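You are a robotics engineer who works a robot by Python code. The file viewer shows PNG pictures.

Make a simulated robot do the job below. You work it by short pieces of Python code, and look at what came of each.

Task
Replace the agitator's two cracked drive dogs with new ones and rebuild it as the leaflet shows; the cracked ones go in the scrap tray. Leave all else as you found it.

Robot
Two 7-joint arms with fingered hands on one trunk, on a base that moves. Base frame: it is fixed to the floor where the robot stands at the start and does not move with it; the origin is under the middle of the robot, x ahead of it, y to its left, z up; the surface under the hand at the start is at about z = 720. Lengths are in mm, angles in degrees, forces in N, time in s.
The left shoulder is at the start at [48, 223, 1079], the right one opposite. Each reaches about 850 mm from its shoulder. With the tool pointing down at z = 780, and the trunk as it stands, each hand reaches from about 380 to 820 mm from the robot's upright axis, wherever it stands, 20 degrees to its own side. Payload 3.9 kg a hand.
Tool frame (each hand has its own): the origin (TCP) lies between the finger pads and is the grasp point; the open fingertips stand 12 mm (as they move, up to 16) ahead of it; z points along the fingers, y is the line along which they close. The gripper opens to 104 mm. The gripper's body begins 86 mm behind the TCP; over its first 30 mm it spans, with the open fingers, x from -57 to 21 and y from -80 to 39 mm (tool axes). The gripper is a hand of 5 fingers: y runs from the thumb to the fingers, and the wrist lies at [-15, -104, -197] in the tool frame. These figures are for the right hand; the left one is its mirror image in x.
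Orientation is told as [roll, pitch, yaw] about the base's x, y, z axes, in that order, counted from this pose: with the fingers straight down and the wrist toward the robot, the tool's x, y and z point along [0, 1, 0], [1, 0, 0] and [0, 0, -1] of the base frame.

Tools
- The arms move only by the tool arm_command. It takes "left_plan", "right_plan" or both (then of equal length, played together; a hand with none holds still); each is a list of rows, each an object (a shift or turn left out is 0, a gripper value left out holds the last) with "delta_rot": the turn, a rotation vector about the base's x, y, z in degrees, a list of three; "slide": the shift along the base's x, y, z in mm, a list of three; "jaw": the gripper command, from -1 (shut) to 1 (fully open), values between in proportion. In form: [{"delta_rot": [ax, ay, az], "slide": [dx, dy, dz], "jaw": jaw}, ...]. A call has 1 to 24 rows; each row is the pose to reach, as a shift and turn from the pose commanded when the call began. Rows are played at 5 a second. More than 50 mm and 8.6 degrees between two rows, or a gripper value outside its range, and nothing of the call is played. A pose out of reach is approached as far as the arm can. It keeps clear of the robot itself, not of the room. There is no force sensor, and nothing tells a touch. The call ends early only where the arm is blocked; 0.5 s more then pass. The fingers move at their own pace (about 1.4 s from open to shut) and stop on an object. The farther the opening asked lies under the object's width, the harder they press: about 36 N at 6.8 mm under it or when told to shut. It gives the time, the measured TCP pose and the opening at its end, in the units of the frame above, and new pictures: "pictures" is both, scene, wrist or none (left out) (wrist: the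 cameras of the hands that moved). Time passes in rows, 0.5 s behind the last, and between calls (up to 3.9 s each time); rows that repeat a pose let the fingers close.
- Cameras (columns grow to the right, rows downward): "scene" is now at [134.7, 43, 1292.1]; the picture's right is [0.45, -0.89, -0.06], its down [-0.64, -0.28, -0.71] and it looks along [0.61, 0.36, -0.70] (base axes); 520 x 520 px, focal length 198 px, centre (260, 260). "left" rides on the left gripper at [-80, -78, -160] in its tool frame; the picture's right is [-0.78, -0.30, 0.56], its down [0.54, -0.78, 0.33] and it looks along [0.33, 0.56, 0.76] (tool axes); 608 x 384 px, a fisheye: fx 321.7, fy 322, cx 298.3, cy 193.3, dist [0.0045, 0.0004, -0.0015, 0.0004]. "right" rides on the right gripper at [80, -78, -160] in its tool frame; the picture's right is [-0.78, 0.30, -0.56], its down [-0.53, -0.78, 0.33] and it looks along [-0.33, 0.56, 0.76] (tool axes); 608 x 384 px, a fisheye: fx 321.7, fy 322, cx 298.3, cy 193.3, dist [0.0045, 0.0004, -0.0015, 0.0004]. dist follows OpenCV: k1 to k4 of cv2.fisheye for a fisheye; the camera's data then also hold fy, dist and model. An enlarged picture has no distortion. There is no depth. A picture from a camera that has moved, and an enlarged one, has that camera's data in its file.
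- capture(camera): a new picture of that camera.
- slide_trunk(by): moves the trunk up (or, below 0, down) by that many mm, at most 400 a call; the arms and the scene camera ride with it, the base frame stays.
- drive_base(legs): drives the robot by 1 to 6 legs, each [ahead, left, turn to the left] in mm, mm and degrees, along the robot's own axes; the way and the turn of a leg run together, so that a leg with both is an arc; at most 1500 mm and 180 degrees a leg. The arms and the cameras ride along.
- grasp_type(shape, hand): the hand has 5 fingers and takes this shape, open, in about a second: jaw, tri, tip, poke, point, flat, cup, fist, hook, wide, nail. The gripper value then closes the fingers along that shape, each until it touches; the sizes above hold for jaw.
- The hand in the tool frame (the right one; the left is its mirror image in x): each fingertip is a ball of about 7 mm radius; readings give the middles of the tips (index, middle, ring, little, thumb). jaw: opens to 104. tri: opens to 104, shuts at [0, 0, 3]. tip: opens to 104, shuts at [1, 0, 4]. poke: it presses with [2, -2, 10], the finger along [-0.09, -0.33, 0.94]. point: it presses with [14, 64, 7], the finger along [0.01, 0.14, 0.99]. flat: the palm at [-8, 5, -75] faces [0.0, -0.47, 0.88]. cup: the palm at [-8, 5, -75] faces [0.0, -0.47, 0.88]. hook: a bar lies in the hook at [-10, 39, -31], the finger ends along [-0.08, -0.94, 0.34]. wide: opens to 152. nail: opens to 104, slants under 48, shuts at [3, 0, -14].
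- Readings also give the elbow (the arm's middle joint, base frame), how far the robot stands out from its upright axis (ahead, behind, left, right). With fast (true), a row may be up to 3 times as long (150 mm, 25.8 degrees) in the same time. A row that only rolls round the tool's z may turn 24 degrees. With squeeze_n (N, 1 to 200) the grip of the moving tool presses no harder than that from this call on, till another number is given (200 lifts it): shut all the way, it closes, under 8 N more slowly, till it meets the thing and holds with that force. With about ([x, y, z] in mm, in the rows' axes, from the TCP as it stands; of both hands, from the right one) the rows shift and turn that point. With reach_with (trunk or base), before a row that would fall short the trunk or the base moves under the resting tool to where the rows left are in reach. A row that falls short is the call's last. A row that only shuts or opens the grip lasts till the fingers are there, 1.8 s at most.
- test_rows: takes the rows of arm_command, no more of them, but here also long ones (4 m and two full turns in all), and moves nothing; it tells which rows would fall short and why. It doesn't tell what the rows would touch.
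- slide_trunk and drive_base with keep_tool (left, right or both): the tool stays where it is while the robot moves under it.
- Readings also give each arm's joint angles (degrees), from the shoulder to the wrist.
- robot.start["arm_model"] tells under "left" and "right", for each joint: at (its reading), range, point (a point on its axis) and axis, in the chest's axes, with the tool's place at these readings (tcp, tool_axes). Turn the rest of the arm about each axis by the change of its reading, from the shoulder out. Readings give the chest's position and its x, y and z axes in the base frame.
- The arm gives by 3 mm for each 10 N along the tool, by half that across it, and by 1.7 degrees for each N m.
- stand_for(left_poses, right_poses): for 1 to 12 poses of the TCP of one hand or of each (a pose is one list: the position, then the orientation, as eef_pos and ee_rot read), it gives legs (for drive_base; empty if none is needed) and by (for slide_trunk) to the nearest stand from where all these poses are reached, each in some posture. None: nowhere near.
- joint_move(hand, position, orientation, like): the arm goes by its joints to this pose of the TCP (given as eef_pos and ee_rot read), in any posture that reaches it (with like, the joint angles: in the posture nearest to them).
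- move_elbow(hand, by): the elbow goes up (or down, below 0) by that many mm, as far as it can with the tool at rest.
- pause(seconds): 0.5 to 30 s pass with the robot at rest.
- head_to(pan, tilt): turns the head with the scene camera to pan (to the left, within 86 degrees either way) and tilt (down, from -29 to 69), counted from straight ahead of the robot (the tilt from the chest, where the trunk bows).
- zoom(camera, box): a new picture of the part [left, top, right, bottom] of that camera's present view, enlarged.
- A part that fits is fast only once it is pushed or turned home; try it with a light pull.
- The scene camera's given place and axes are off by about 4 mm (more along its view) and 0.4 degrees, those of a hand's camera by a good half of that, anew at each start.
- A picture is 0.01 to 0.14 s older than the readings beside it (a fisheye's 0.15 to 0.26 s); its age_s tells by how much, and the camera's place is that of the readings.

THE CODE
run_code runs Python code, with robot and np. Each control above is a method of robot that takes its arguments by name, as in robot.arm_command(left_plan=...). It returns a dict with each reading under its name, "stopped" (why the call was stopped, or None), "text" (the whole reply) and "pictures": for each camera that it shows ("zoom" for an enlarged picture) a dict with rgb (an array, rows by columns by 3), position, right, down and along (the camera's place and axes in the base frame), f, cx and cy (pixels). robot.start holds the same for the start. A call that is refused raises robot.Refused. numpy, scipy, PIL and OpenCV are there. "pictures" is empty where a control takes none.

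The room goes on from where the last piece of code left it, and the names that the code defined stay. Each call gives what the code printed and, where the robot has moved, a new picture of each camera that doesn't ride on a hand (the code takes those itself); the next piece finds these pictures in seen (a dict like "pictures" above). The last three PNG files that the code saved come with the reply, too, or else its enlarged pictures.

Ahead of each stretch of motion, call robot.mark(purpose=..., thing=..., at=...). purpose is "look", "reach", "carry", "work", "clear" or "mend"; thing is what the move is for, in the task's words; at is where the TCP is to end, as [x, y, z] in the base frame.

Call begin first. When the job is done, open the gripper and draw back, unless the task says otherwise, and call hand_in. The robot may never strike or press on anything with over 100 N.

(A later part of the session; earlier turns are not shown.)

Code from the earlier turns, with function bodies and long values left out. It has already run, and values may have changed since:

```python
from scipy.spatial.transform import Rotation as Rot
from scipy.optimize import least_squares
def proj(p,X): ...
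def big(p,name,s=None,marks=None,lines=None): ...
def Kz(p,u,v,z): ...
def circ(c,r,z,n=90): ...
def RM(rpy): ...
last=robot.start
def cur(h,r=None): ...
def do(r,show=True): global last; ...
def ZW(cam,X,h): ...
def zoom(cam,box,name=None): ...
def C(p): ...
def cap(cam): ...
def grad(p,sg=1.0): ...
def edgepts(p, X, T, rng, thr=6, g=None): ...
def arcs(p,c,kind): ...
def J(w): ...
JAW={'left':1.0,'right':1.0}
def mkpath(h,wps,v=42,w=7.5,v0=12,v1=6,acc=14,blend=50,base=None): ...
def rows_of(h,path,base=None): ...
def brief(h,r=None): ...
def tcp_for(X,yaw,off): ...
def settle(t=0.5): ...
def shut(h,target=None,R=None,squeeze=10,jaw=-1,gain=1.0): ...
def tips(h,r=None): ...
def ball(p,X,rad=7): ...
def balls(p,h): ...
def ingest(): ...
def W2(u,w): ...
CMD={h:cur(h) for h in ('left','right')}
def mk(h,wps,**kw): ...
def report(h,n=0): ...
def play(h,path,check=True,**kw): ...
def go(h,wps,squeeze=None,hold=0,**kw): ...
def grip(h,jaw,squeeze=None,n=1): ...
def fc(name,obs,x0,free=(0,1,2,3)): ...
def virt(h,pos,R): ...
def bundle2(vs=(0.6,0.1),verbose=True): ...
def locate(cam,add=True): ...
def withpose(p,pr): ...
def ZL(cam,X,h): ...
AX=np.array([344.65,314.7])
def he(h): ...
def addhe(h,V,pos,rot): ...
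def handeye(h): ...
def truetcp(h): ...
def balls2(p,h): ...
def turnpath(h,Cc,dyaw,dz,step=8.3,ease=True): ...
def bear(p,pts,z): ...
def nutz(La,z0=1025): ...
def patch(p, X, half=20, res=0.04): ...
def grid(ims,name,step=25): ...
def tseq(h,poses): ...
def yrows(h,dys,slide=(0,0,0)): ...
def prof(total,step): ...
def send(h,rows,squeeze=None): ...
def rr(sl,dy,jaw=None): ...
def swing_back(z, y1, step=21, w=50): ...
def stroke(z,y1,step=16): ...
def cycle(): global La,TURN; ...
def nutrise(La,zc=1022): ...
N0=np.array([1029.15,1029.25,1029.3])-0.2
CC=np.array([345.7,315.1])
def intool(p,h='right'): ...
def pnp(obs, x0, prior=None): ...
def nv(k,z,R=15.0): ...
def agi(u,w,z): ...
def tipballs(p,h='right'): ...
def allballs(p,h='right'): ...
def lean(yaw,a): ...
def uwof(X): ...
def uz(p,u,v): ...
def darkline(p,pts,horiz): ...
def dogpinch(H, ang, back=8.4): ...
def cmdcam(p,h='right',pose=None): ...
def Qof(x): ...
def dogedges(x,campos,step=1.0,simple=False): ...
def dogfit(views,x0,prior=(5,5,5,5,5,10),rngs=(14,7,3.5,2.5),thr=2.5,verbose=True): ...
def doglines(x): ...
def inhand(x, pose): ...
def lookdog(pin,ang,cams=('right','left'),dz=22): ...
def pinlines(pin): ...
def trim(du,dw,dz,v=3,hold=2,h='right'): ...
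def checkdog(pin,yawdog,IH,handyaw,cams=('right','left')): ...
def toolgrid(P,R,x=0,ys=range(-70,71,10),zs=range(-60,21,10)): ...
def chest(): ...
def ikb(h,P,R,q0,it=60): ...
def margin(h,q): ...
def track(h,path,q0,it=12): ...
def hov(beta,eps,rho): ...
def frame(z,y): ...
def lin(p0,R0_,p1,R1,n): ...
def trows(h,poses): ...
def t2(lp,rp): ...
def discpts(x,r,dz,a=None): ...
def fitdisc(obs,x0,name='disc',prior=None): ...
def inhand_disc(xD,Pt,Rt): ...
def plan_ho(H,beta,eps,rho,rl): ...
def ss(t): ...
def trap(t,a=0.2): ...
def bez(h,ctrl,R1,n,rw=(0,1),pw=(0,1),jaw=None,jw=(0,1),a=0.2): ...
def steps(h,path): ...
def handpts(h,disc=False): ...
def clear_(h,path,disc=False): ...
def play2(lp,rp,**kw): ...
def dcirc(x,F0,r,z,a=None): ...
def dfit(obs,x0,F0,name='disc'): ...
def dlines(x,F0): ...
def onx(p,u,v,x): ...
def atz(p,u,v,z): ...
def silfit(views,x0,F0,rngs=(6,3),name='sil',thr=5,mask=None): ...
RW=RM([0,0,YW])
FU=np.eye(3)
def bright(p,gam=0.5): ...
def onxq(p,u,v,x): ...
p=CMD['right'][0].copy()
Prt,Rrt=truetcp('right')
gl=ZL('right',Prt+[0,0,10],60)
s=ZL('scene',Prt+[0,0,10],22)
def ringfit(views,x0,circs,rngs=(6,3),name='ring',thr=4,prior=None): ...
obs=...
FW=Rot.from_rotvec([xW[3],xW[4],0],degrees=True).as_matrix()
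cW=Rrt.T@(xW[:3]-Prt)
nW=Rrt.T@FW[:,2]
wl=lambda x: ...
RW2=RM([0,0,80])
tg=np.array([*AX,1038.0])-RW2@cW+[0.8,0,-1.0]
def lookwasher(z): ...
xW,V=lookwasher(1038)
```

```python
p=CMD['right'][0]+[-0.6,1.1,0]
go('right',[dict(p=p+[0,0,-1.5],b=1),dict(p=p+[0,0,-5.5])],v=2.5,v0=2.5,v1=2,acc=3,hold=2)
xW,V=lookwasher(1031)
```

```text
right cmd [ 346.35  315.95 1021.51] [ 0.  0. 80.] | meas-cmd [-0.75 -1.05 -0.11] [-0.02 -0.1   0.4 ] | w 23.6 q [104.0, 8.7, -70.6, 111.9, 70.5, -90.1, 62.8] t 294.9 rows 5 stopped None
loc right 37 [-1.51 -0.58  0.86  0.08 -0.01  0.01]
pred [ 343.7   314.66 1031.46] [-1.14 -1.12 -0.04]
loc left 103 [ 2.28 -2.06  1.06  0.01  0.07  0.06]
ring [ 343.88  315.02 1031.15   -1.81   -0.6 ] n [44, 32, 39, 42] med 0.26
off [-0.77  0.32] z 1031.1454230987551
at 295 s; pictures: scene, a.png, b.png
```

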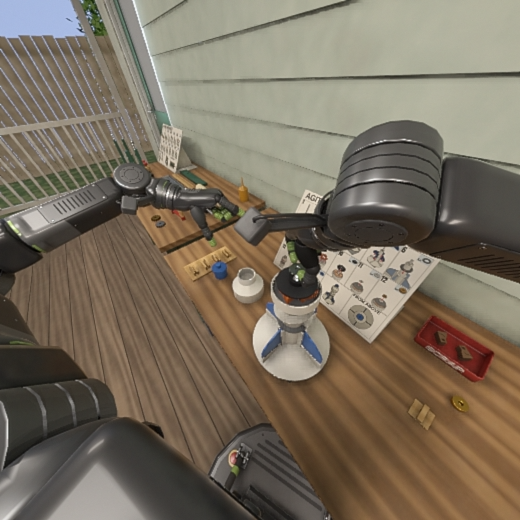

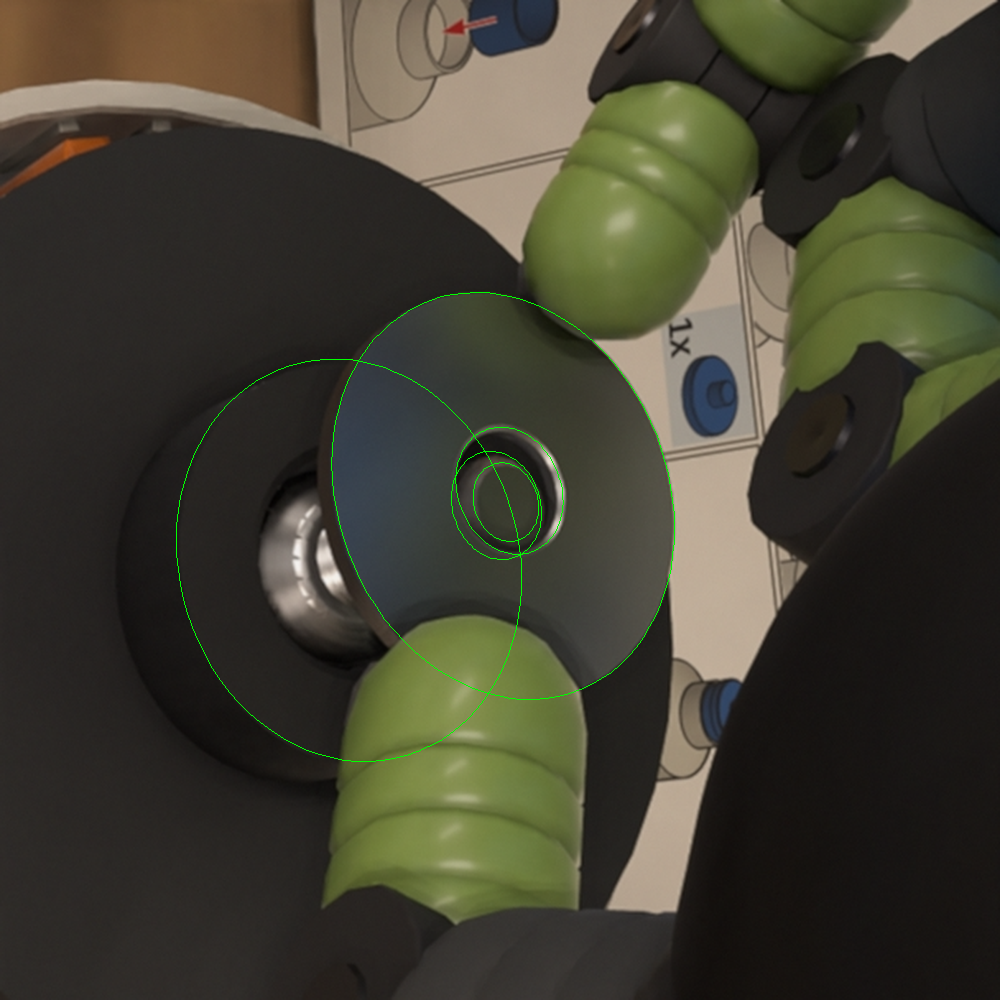

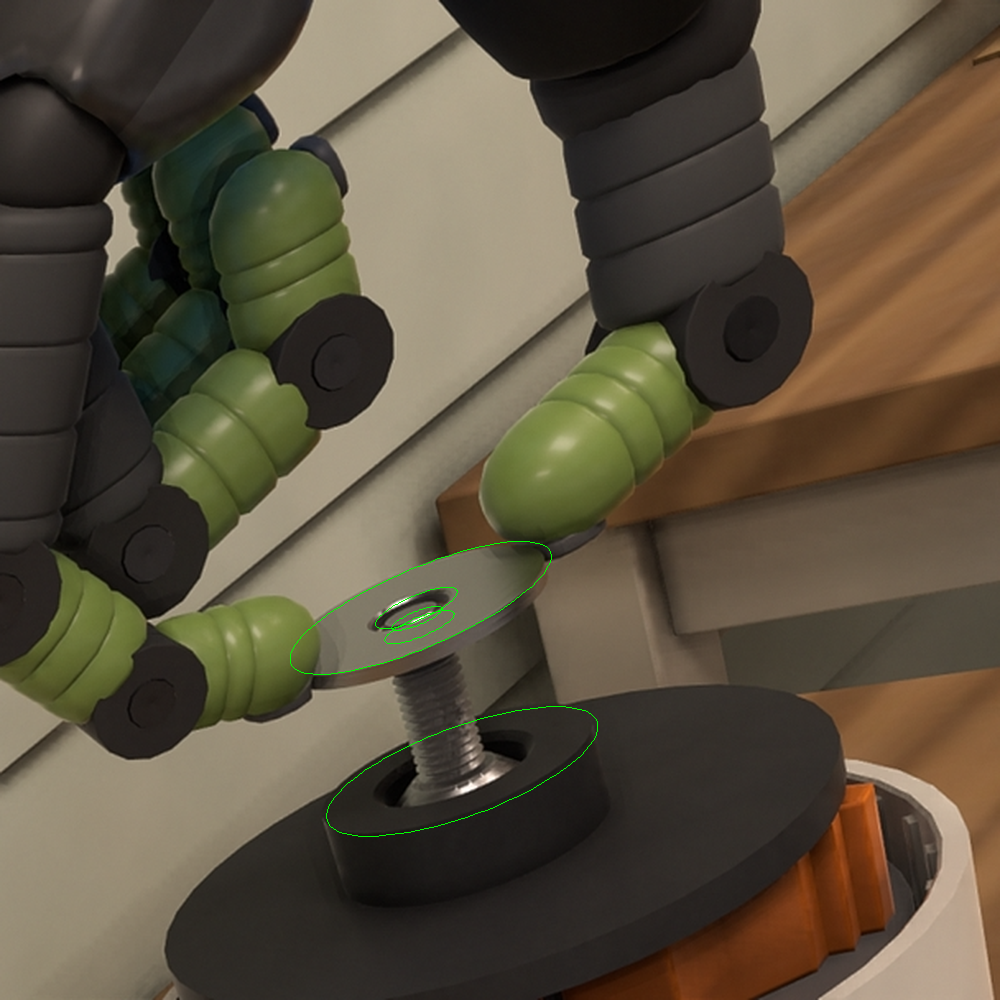

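```python
p=CMD['right'][0]+[0.55,-0.2,0]
go('right',[dict(p=p+[0,0,-1.5],b=1,v=2),dict(p=p+[0,0,-19.8])],v=4.5,v0=2,v1=2,acc=2,hold=1)
xW,V=lookwasher(1011)
```

```text
right cmd [ 346.9   315.75 1001.71] [ 0.  0. 80.] | meas-cmd [-1.9  -0.05  0.09] [-0.02 -0.1   0.4 ] | w 23.6 q [102.0, 9.0, -72.3, 113.3, 68.2, -89.1, 63.7] t 296.5 rows 7 stopped None
loc right 36 [-0.08 -0.32  1.66  0.03 -0.04 -0.02]
pred [ 343.82  314.66 1013.86] [-1.58 -0.93  2.16]
loc left 103 [ 2.41 -2.35  1.33 -0.01  0.08  0.08]
ring [ 343.87  314.94 1014.47   -2.39   -5.42] n [34, 36, 20, 33] med 0.46
off [-0.78  0.24] z 1014.4713038009162
at 296 s; pictures: scene, a.png, b.png
```

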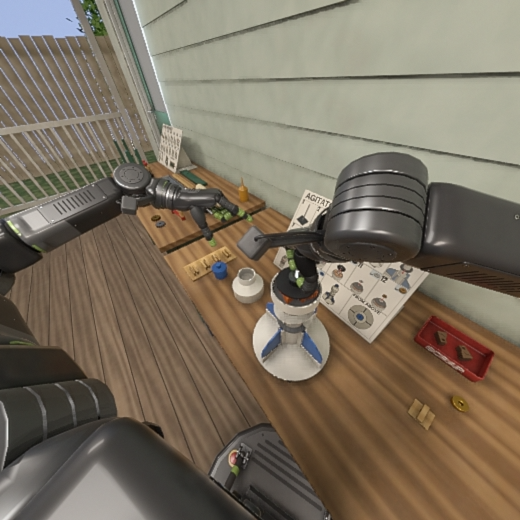

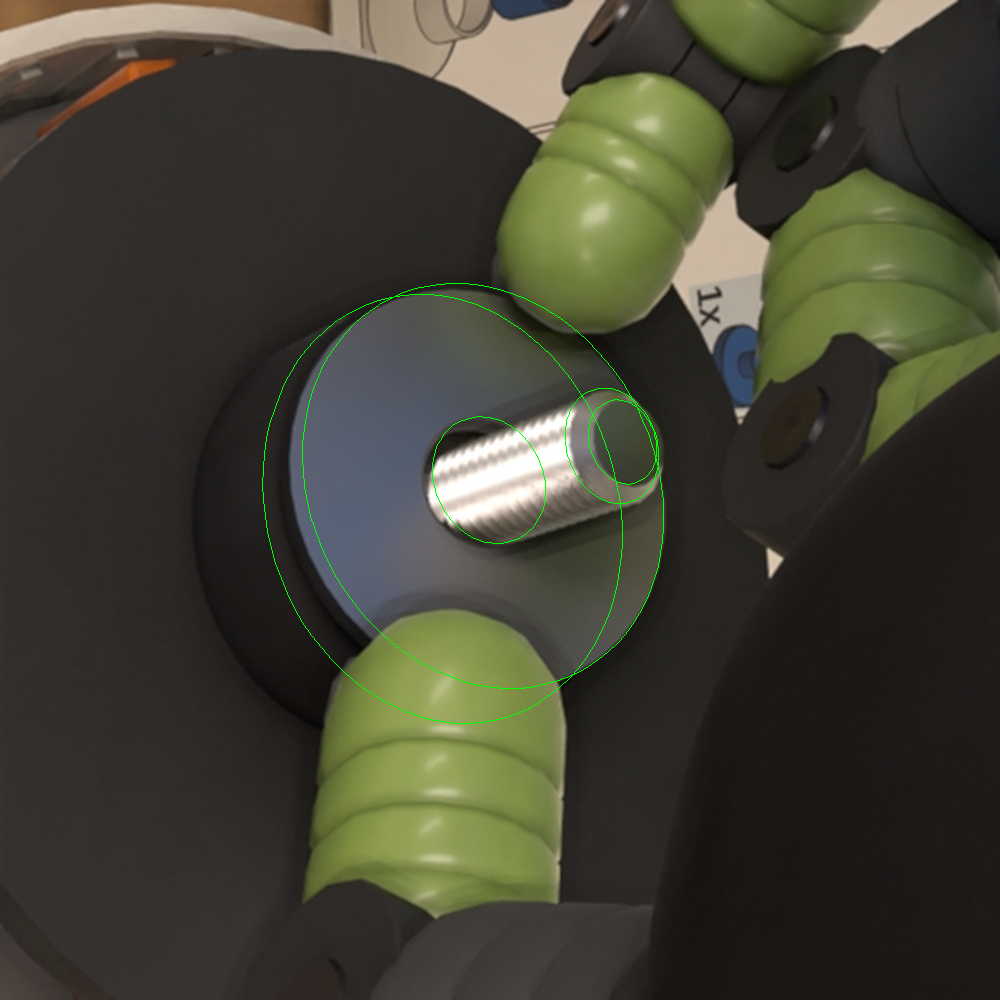

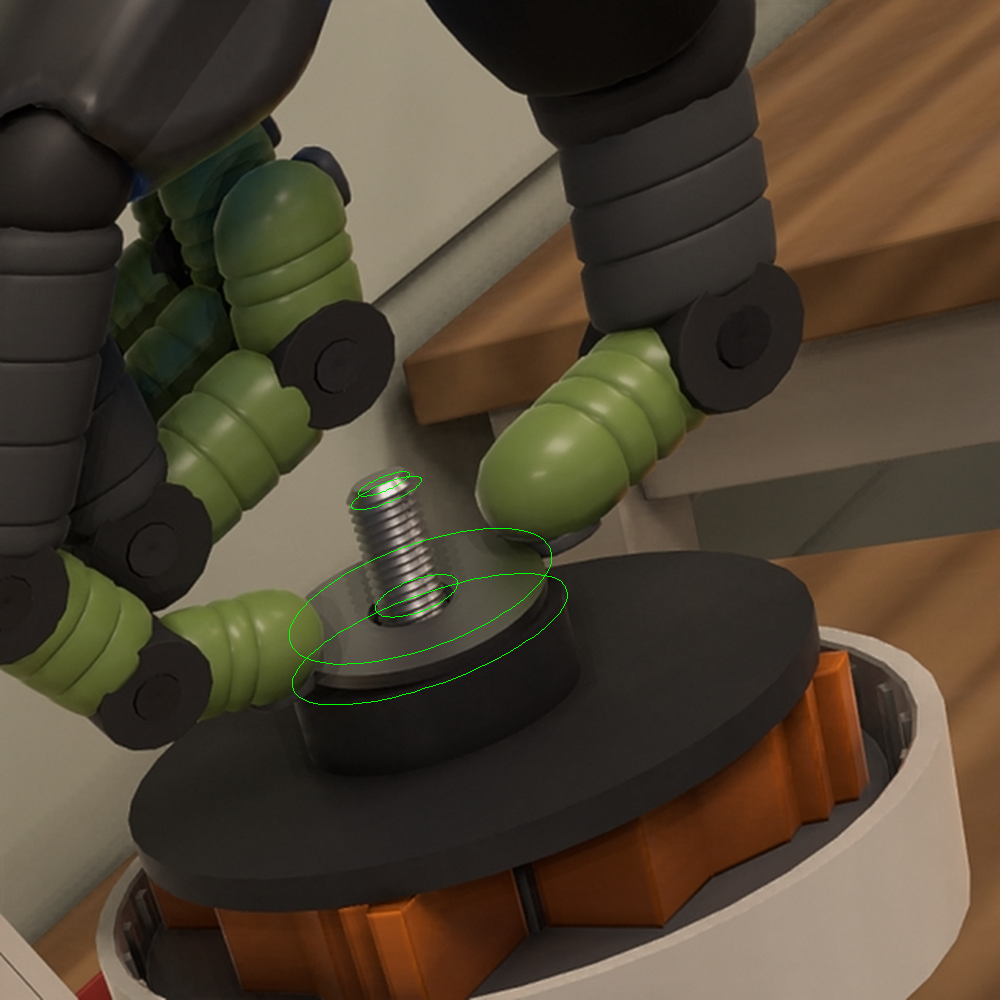

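```python
p=CMD['right'][0]+[0.3,0,-1.5]
play('right',[(p,RW2,-1)])
robot.mark(purpose='clear',thing='washer',at=[float(p[0]),float(p[1]),1055.0])
play('right',[(p,RW2,J(42))]*4+[(p+[0,0,dz],RW2,J(42)) for dz in (3,9,19,32,45,53,55)])
l=ZL('left',np.array([*AX,1012]),40);g=ZL('right',np.array([*AX,1012]),51)
for p_,n in zip((g,l),'ab'): big(p_,n+'.png',lines=[circ(AX,15,1010.2),circ(AX,16,1008.2),circ(AX,40,997.2)])
Xn=np.array([625,45,730.]);sn=ZL('scene',Xn,22);big(sn,'c.png',lines=[circ(Xn,15,736)])
```

```text
right cmd [ 347.2   315.75 1000.21] [ 0.  0. 80.] | meas-cmd [-2.2  -0.05  1.59] [-0.02 -0.1   0.4 ] | w 23.6 q [102.0, 9.1, -72.3, 113.3, 68.2, -89.1, 63.7] t 296.7 rows 1 stopped None
right cmd [ 347.2   315.75 1055.21] [ 0.  0. 80.] | meas-cmd [-0.7   0.65 -0.51] [-0.12 -0.08  0.4 ] | w 41.5 q [108.0, 8.1, -67.8, 108.6, 74.8, -91.6, 60.9] t 300.3 rows 11 stopped None
loc left 103 [ 2.2  -2.16  1.21  0.01  0.06  0.07]
loc right 38 [-0.7  -1.04  0.28  0.07  0.02 -0.13]
loc scene 84 [ 0.08 -0.12 -0.15 -0.01 -0.02 -0.02]
at 300 s; pictures: scene, a.png, b.png, c.png
```

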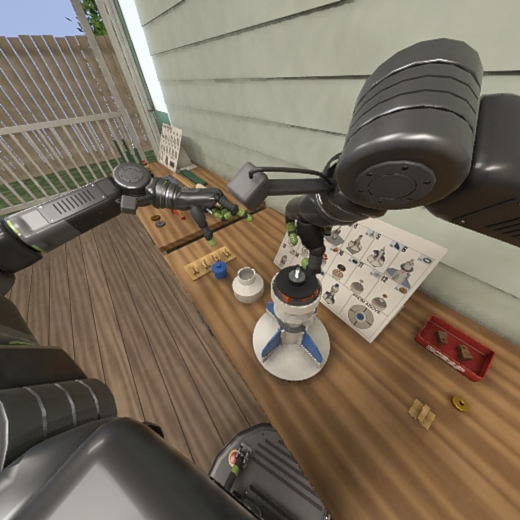

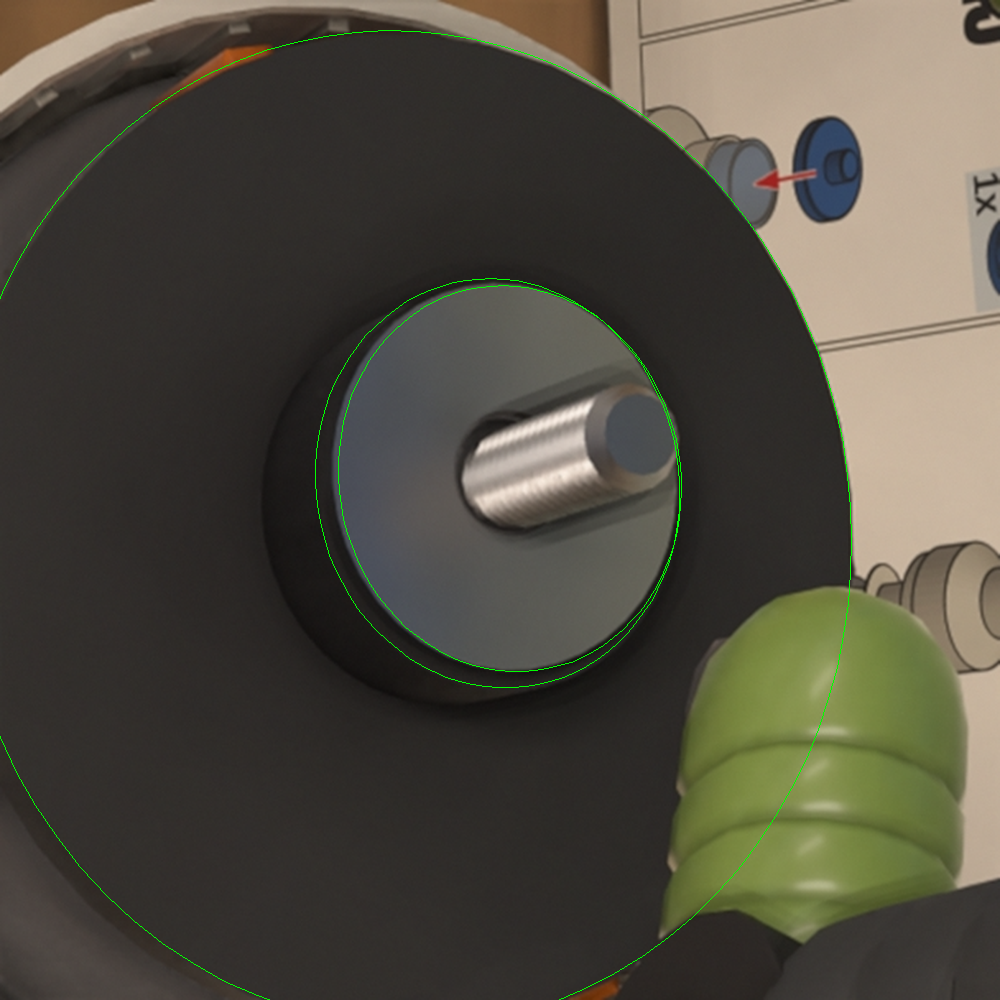

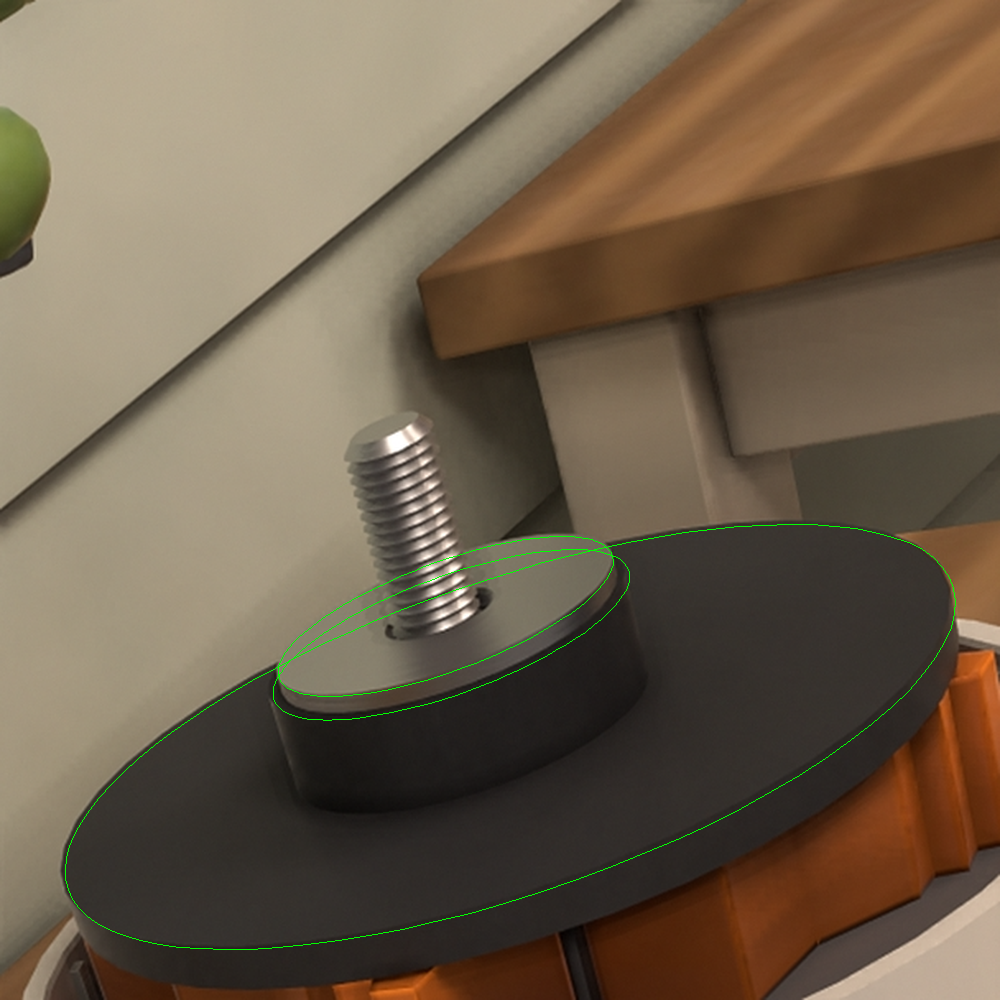

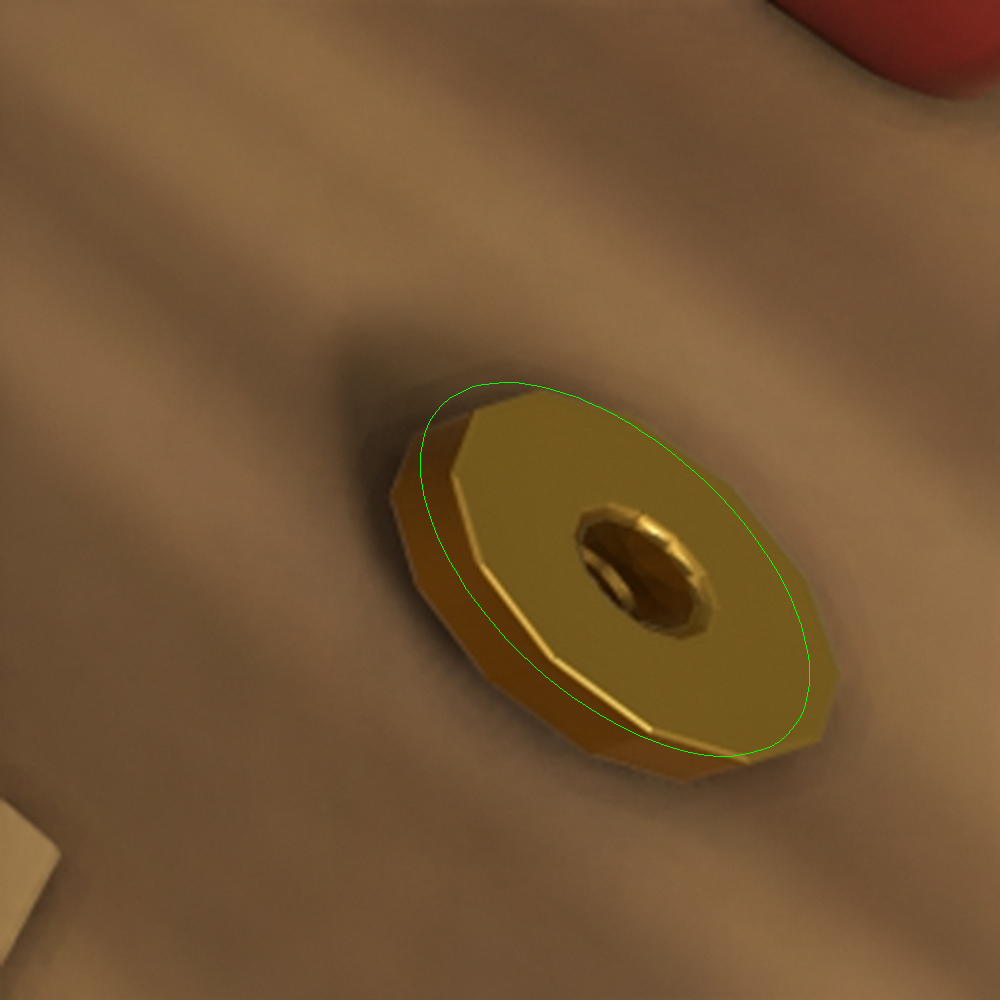

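```python
vx=np.array([Kz(sn,u,v,736.0) for u,v in [(540,391),(474,411),(453,477),(481,565),(553,657),(651,731),(750,760),(820,741),(838,675),(805,578),(727,482)]])
A_=np.c_[2*vx[:,:2],np.ones(len(vx))];sol=np.linalg.lstsq(A_,(vx[:,:2]**2).sum(1),rcond=None)[0];NUT=sol[:2]
print(NUT,np.sqrt(sol[2]+NUT@NUT),np.degrees(np.arctan2(*(vx[:,:2]-NUT).T[::-1]))%30)
for y in (100,130,160):
    print(y,tseq('right',[[480,200,1050,0,0,(80+y)/2],[*NUT,850,0,0,y],[*NUT,731,0,0,y],[*NUT,800,0,0,y],[480,200,1060,0,0,170],[*AX,1050,0,0,180],[*AX,1023,0,0,180],[*AX,1023,0,0,90],[*AX,1023,0,0,-10],[*AX,1023,0,0,100],[*AX,1023,0,0,220]]))
print(N0,CC)
```

```text
[627.16  43.59] 14.809294980146587 [7.07 6.69 7.26 6.45 6.07 6.24 6.79 6.1  4.68 6.3  7.71]
100 every row is in reach
130 every row is in reach
160 every row is in reach
[1028.95 1029.05 1029.1 ] [345.7 315.1]
at 300 s; pictures: scene
```

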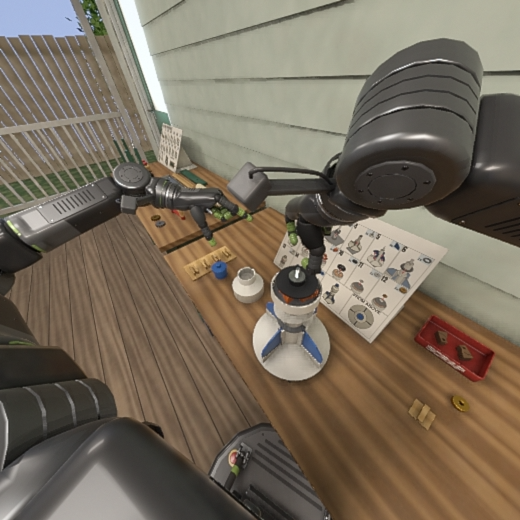

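```python
YN=141.6;RN=RM([0,0,YN])
robot.mark(purpose='reach',thing='brass nut',at=[float(NUT[0]),float(NUT[1]),733.5])
do(robot.grasp_type(shape='tri',hand='right'),False);JAW['right']=1.0
wps=[dict(p=[500,180,1050],yaw=108,b=130,jaw=J(70)),dict(p=[NUT[0]+1,NUT[1],830],yaw=YN,b=60,jaw=J(50)),dict(p=[NUT[0]+1,NUT[1],752],v=22)]
print(clear_('right',mk('right',wps)))
go('right',wps,v1=4,hold=2)
print(last['right_fingertips'])
g=cmdcam(ZW('right',np.array([*NUT,738]),70));s=ZL('scene',np.array([*NUT,745]),30)
def nutl(c,ztop,ph,tilt=(0,0)):
    x=np.r_[c[:2],ztop,tilt];a=np.radians(ph+np.arange(0,361,30.))
    return [dcirc(x,FU,14.8,0,a),dcirc(x,FU,15,-9.9,a),dcirc(x,FU,5,0),dcirc(x,FU,8,-14.8)]
big(g,'a.png',lines=nutl(NUT,736,6.6));big(s,'b.png',lines=nutl(NUT,736,6.6))
```

```text
{'agi': (38, 1, (0, 59, 3)), 'leaf': (122, 9, (-45, 25, -55)), 'table': (19, 15, (0, 59, 3))}
right cmd [628.16  43.59 752.  ] [  0.    0.  141.6] | meas-cmd [0.54 0.81 0.1 ] [0.  0.  0.1] | w 49.6 q [52.6, 63.2, -55.8, 96.1, 107.3, -75.7, -78.4] t 305.8 rows 18 stopped None
[[9.0, 31.8, 4.5], [-9.1, 32.3, 3.4], [-25.2, -6.6, -55.1], [-36.1, -8.0, -61.9], [0.1, -33.4, 3.7]]
loc scene 127 [ 0.31 -0.05  0.16 -0.03 -0.03  0.01]
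at 306 s; pictures: scene, a.png, b.png
```

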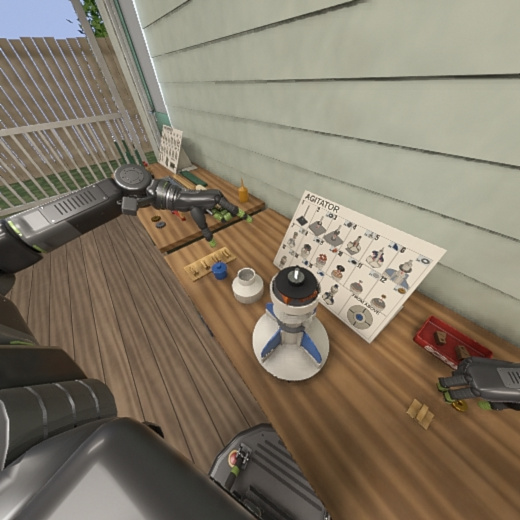

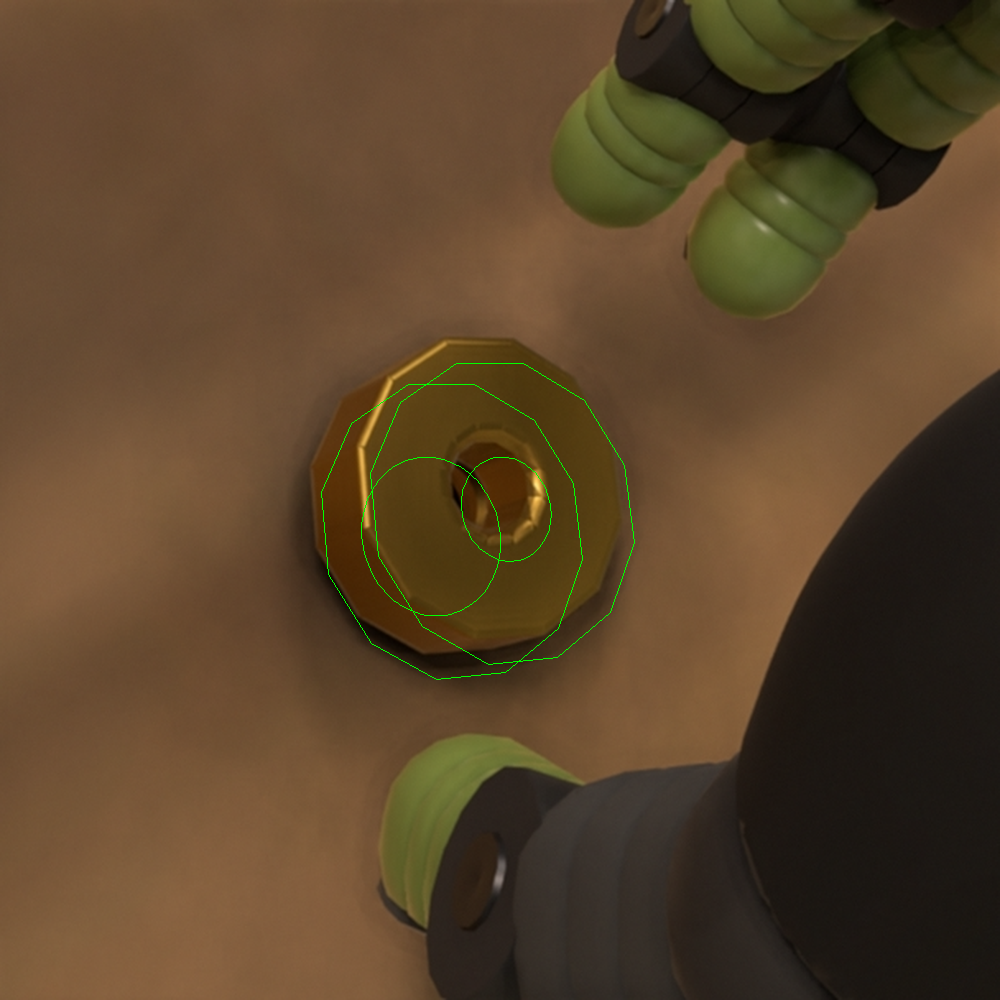

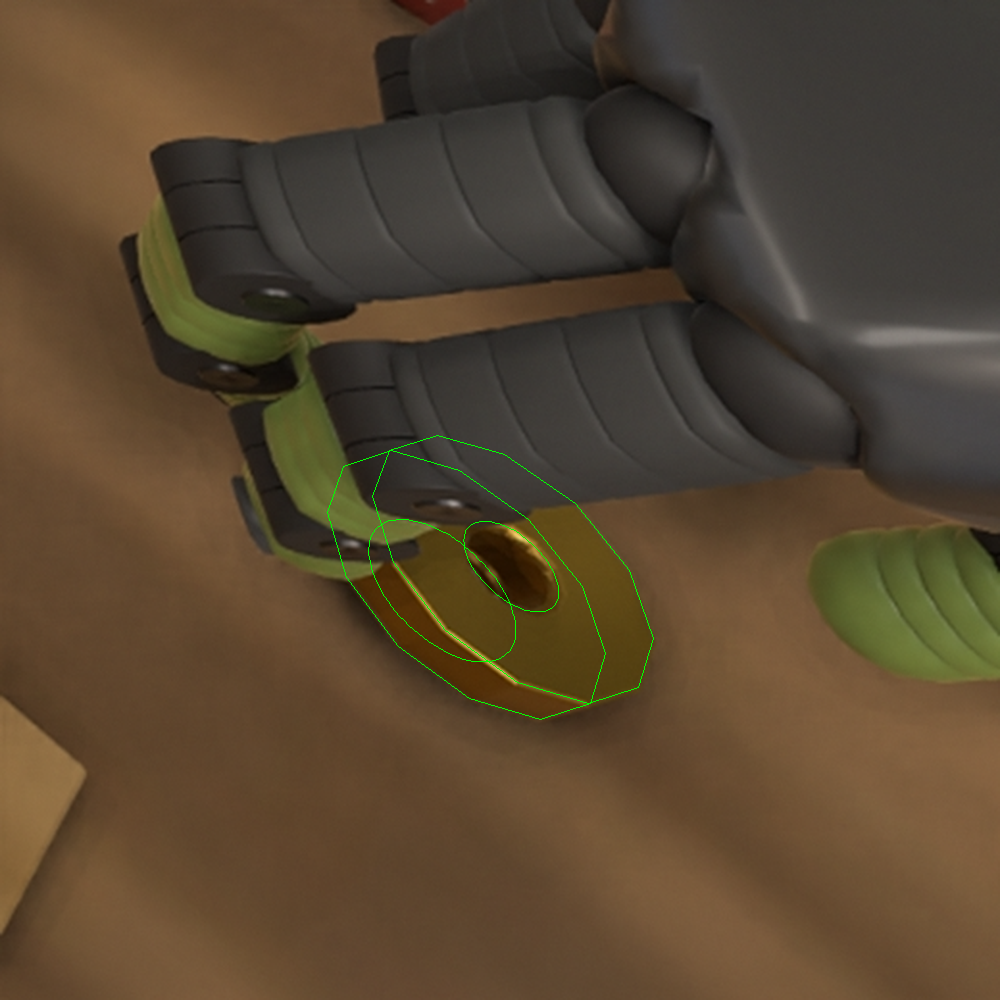

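```python
def nutfit(obs,x0,free=(0,1,2),prior=(3,3,1.0,3,3,5),name='nut'):
    """x: top centre, tilt x,y, phase; obs: (picture,r,z,[vertex px])"""
    x0=np.array(x0,float);free=list(free)
    def V(x,r,z): return dcirc(x[:5],FU,r,z,np.radians(x[5]+np.arange(0,360,30.)))
    def res(y):
        x=x0.copy();x[free]=y;out=[]
        for p,r,z,pts in obs:
            uv=proj(p,V(x,r,z))*1000/p['rgb'].shape[1];e=np.array(pts,float)
            uv0=uv+ (e.mean(0)-uv[[np.linalg.norm(uv-q,axis=1).argmin() for q in e]].mean(0))*0
            out+=[uv[np.linalg.norm(uv0-q,axis=1).argmin()]-q for q in e]
        return np.r_[np.ravel(out)/1.5,(y-x0[free])/np.array(prior)[free]]
    s_=least_squares(res,x0[free]);x=x0.copy();x[free]=s_.x;print(name,x,'res px',(np.abs(s_.fun[:-len(free)]).mean()*1.5).round(1));return x
xn=nutfit([(g,14.8,0,[(447,342),(515,340),(615,442),(623,516),(548,632),(480,640),(413,602),(367,530),(361,448),(390,380)])],[NUT[0]-2,NUT[1]+0.5,735,0,0,6.6],prior=(5,5,1.0,1,1,1))
print('hand true - cmd',np.r_[NUT,736]-xn[:3])
big(g,'a.png',lines=nutl(xn,xn[2],6.6))
```

```text
nut [624.66  43.55 735.34   0.     0.     6.6 ] res px 1.0
hand true - cmd [2.49 0.04 0.66]
at 306 s; pictures: a.png
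```

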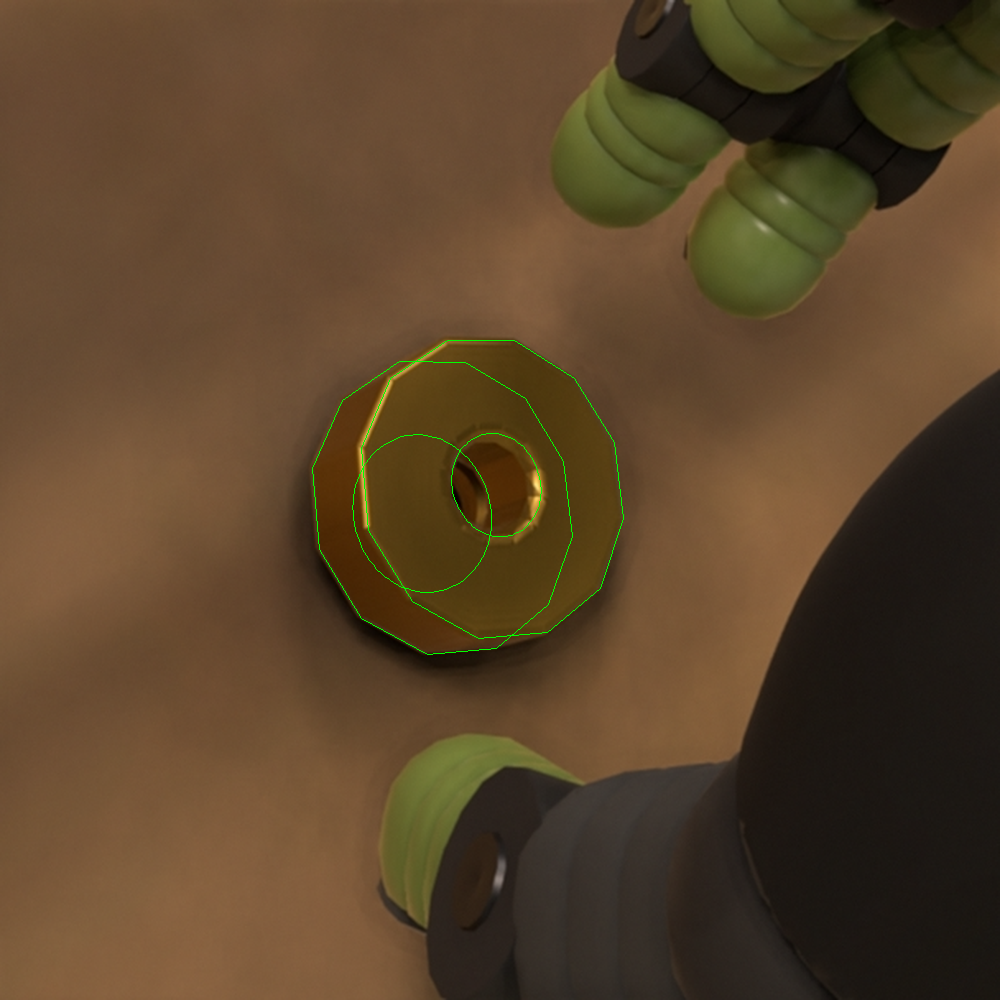

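```python
tg=np.array([xn[0],xn[1],733.2])-RN@np.array([0,0.8,0])
go('right',[dict(p=tg+[0,0,8],b=4),dict(p=tg,jaw=J(46))],v=7,v0=5,v1=2.5,hold=2)
g=cmdcam(ZW('right',np.array([*NUT,735]),70))
big(g,'a.png',lines=nutl(xn,xn[2],6.6));print(last['right_fingertips'])
```

```text
right cmd [625.29  43.05 733.2 ] [  0.    0.  141.6] | meas-cmd [1.31 0.45 0.3 ] [0.  0.  0.1] | w 46.4 q [50.6, 62.7, -56.2, 95.6, 106.3, -73.8, -79.6] t 307.0 rows 5 stopped None
[[8.8, 30.1, 3.6], [-8.9, 30.2, 4.6], [-25.2, -6.6, -55.1], [-35.8, -7.6, -61.7], [-0.8, -31.1, 3.3]]
at 307 s; pictures: scene, a.png
```

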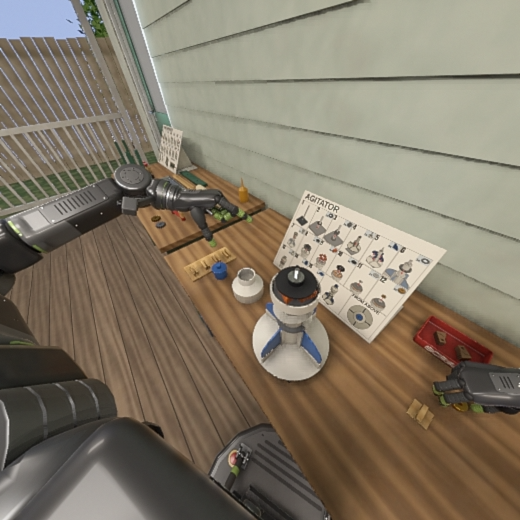

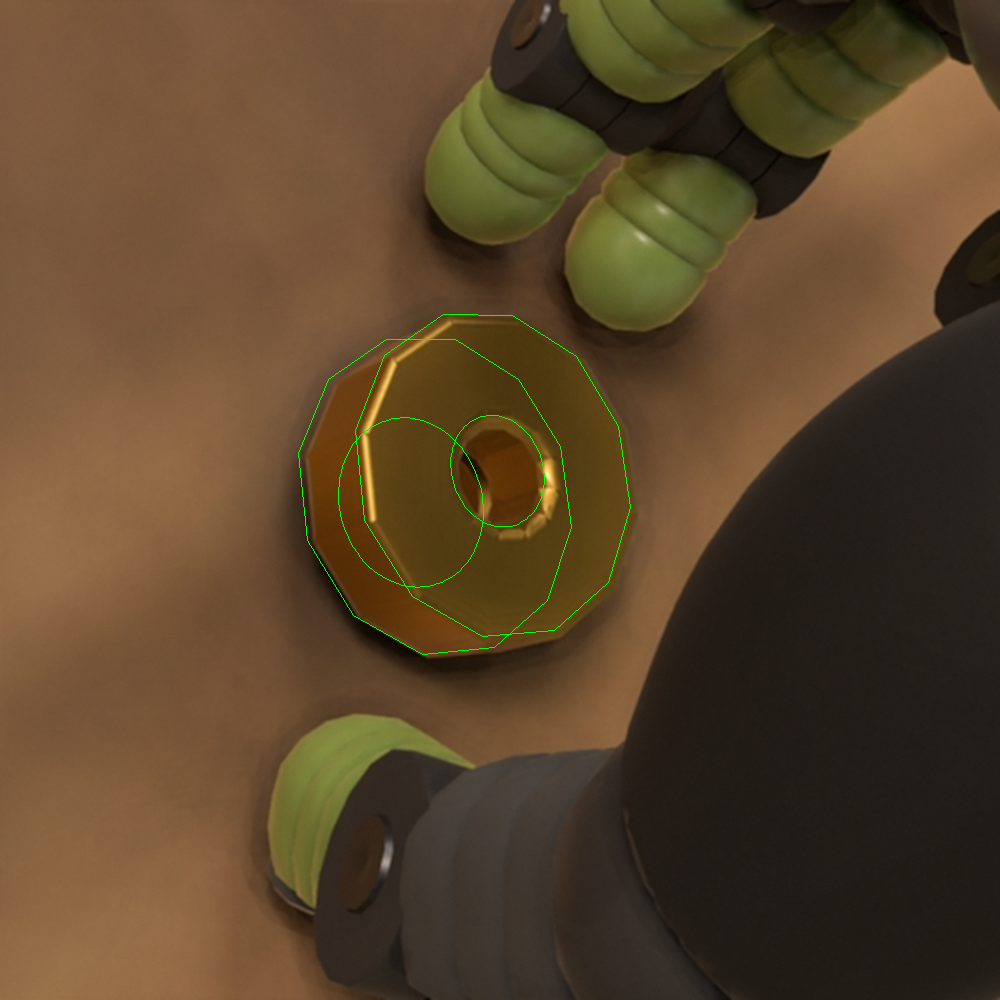

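```python
grip('right',-1,12,3)
robot.mark(purpose='carry',thing='brass nut onto the stud',at=[float(AX[0]),float(AX[1]),1028.0])
go('right',[dict(p=CMD['right'][0]+[0,0,28])],v=12,v0=5,v1=6,hold=1)
gi=intool(ZW('right',cur('right')[0],70));print(last['right_fingertips'])
xi0=np.array([0.8,0,1.8,0,0,15])
big(gi,'a.png',lines=nutl(xi0,xi0[2],15))
s=ZL('scene',cur('right')[0],22);big(s,'b.png')
```

```text
right cmd [625.29  43.05 733.2 ] [  0.    0.  141.6] | meas-cmd [1.01 0.05 0.7 ] [0.  0.  0.1] | w 20.0 q [50.6, 62.8, -56.2, 95.7, 106.4, -73.8, -79.6] t 309.0 rows 0 stopped None
  tips [[10.1, 14.3, 5.1], [-9.3, 15.9, 4.1], [-23.5, -7.0, -60.4], [-36.3, -8.8, -66.0], [-0.3, -21.7, 3.6]]
right cmd [625.29  43.05 761.2 ] [  0.    0.  141.6] | meas-cmd [-3.09  1.05  1.5 ] [0.  0.  0.1] | w 19.3 q [52.5, 63.9, -54.8, 98.3, 107.3, -76.0, -76.6] t 310.0 rows 4 stopped None
[[8.4, 15.3, 4.6], [-8.1, 15.8, 4.1], [-25.0, -4.0, -66.3], [-37.3, -5.0, -69.6], [-0.3, -21.7, 3.6]]
loc scene 127 [ 0.31  0.05  0.1  -0.03 -0.03  0.  ]
at 310 s; pictures: scene, a.png, b.png
```

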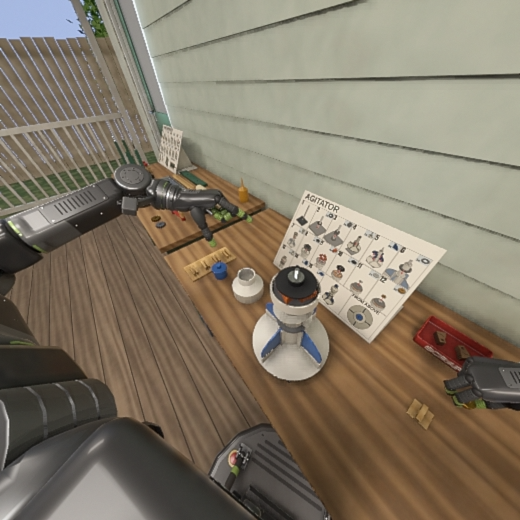

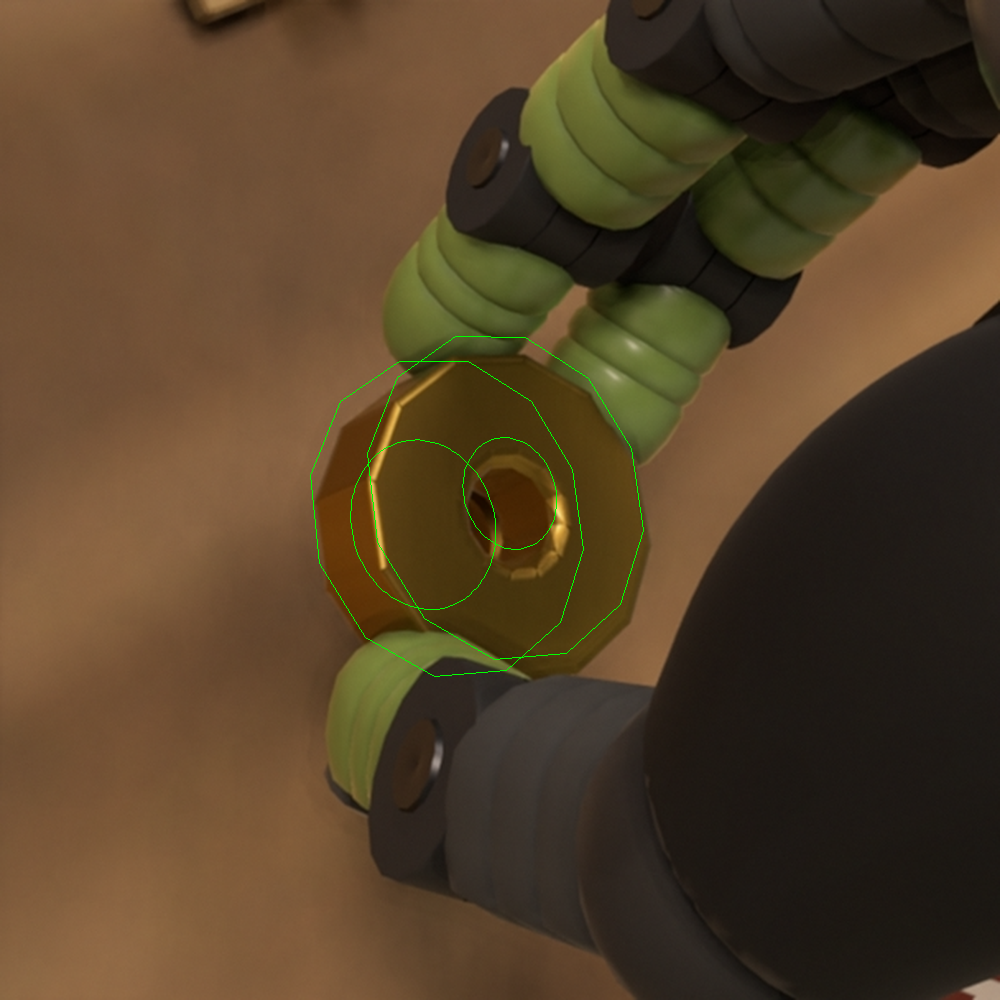

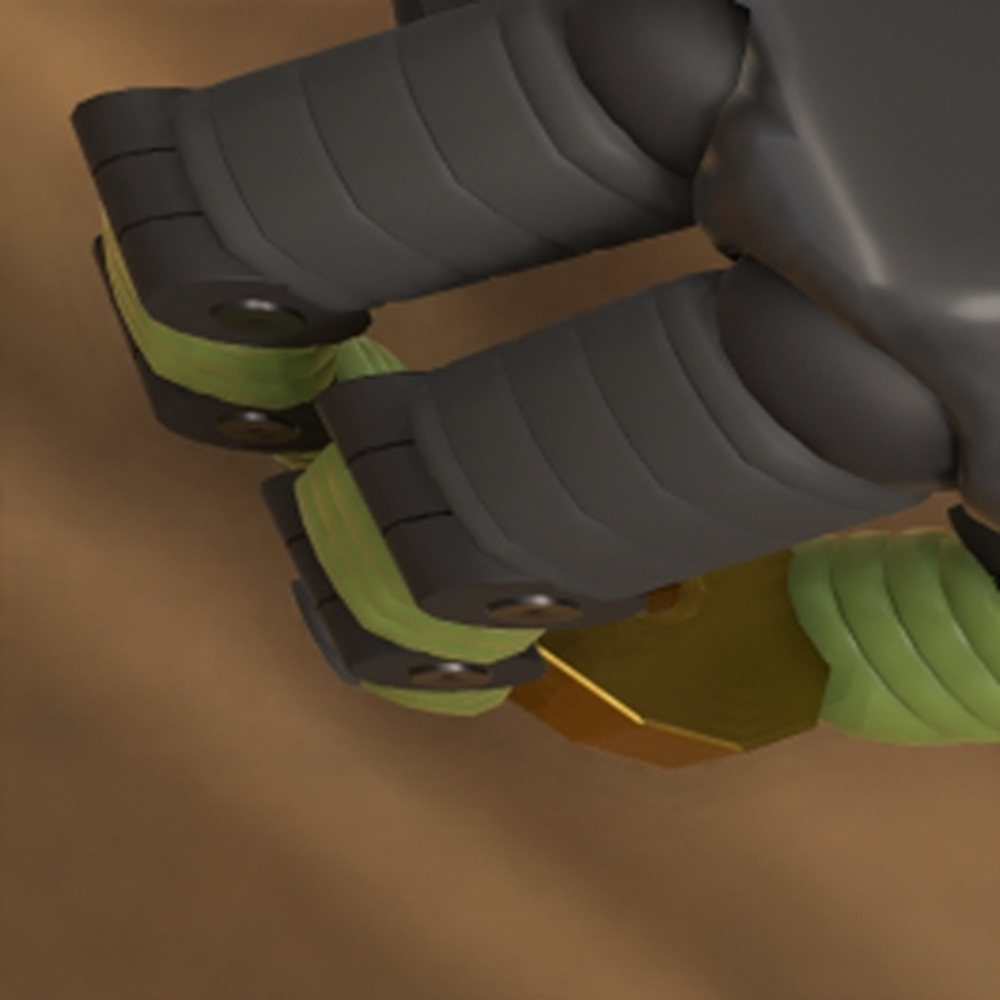

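```python
xi=nutfit([(gi,14.8,0,[(455,360),(525,355),(590,393),(638,462),(650,545),(630,622),(578,672),(383,567),(372,482),(398,407)]),(gi,15,-9.9,[(315,500),(340,428),(326,587)])],[-1.5,0,1.8,0,0,17],free=(0,1,2,3,4,5),prior=(4,4,1.0,5,5,8))
big(gi,'c.png',lines=nutl(xi,xi[2],xi[5],xi[3:5]))
YI=180;RI=RM([0,0,YI]);Qz=Rot.from_euler('z',YI,degrees=True).as_matrix()
# collar bottom 6 mm above the stud
tg=np.array([*AX,1029.6+6+14.8])-Qz@xi[:3]+[1.0,0.4,0]
wps=[dict(p=[590,90,1010],yaw=155,b=150),dict(p=[tg[0]+30,tg[1]-28,1090],yaw=YI,b=45),dict(p=[tg[0],tg[1],1076],b=14,v=18),dict(p=tg,v=10)]
print(tg,clear_('right',mk('right',wps)))
go('right',wps,v=38,v1=3,hold=2)
Prt,Rrt=truetcp('right');print(Prt-CMD['right'][0],last['right_fingertips'])
xn=np.r_[Prt+Qz@xi[:3],(Qz@np.r_[xi[3:5],0])[:2],xi[5]+YI]
g=ZL('right',xn[:3]-[0,0,10],65);l=ZL('left',xn[:3]-[0,0,10],51)
studl=[circ(AX,2.9,1029.6),circ(AX,4,1028.4),circ(AX,15,1010.2)]
for p_,n in zip((g,l),'ab'): big(p_,n+'.png',lines=nutl(xn,xn[2],xn[5],xn[3:5])+studl)
print(xn)
```

```text
nut [-0.64 -1.17  1.75 -0.81 -0.23 16.92] res px 1.2
[ 345.01  313.93 1048.65] {'agi': (42, 17, (-9, 59, 3)), 'leaf': (128, 2, (-45, 25, -55)), 'table': (46, 0, (0, 59, 3))}
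right cmd [ 345.01  313.93 1048.65] [  0.   0. 180.] | meas-cmd [-1.51  1.07 -0.25] [0. 0. 0.] | w 20.2 q [102.7, 1.6, -66.9, 75.0, 122.4, -94.7, -55.5] t 315.0 rows 21 stopped None
loc right no leaflet 0
[ 1.53 -0.38  2.5 ] [[9.2, 15.1, 4.1], [-8.1, 15.8, 4.1], [-25.2, -3.5, -65.6], [-37.3, -5.0, -69.6], [0.9, -21.8, 2.6]]
loc left 103 [ 2.27 -2.01  1.24 -0.    0.07  0.06]
[ 347.18  314.72 1052.9     0.81    0.23  196.92]
at 315 s; pictures: scene, c.png, a.png, b.png
```

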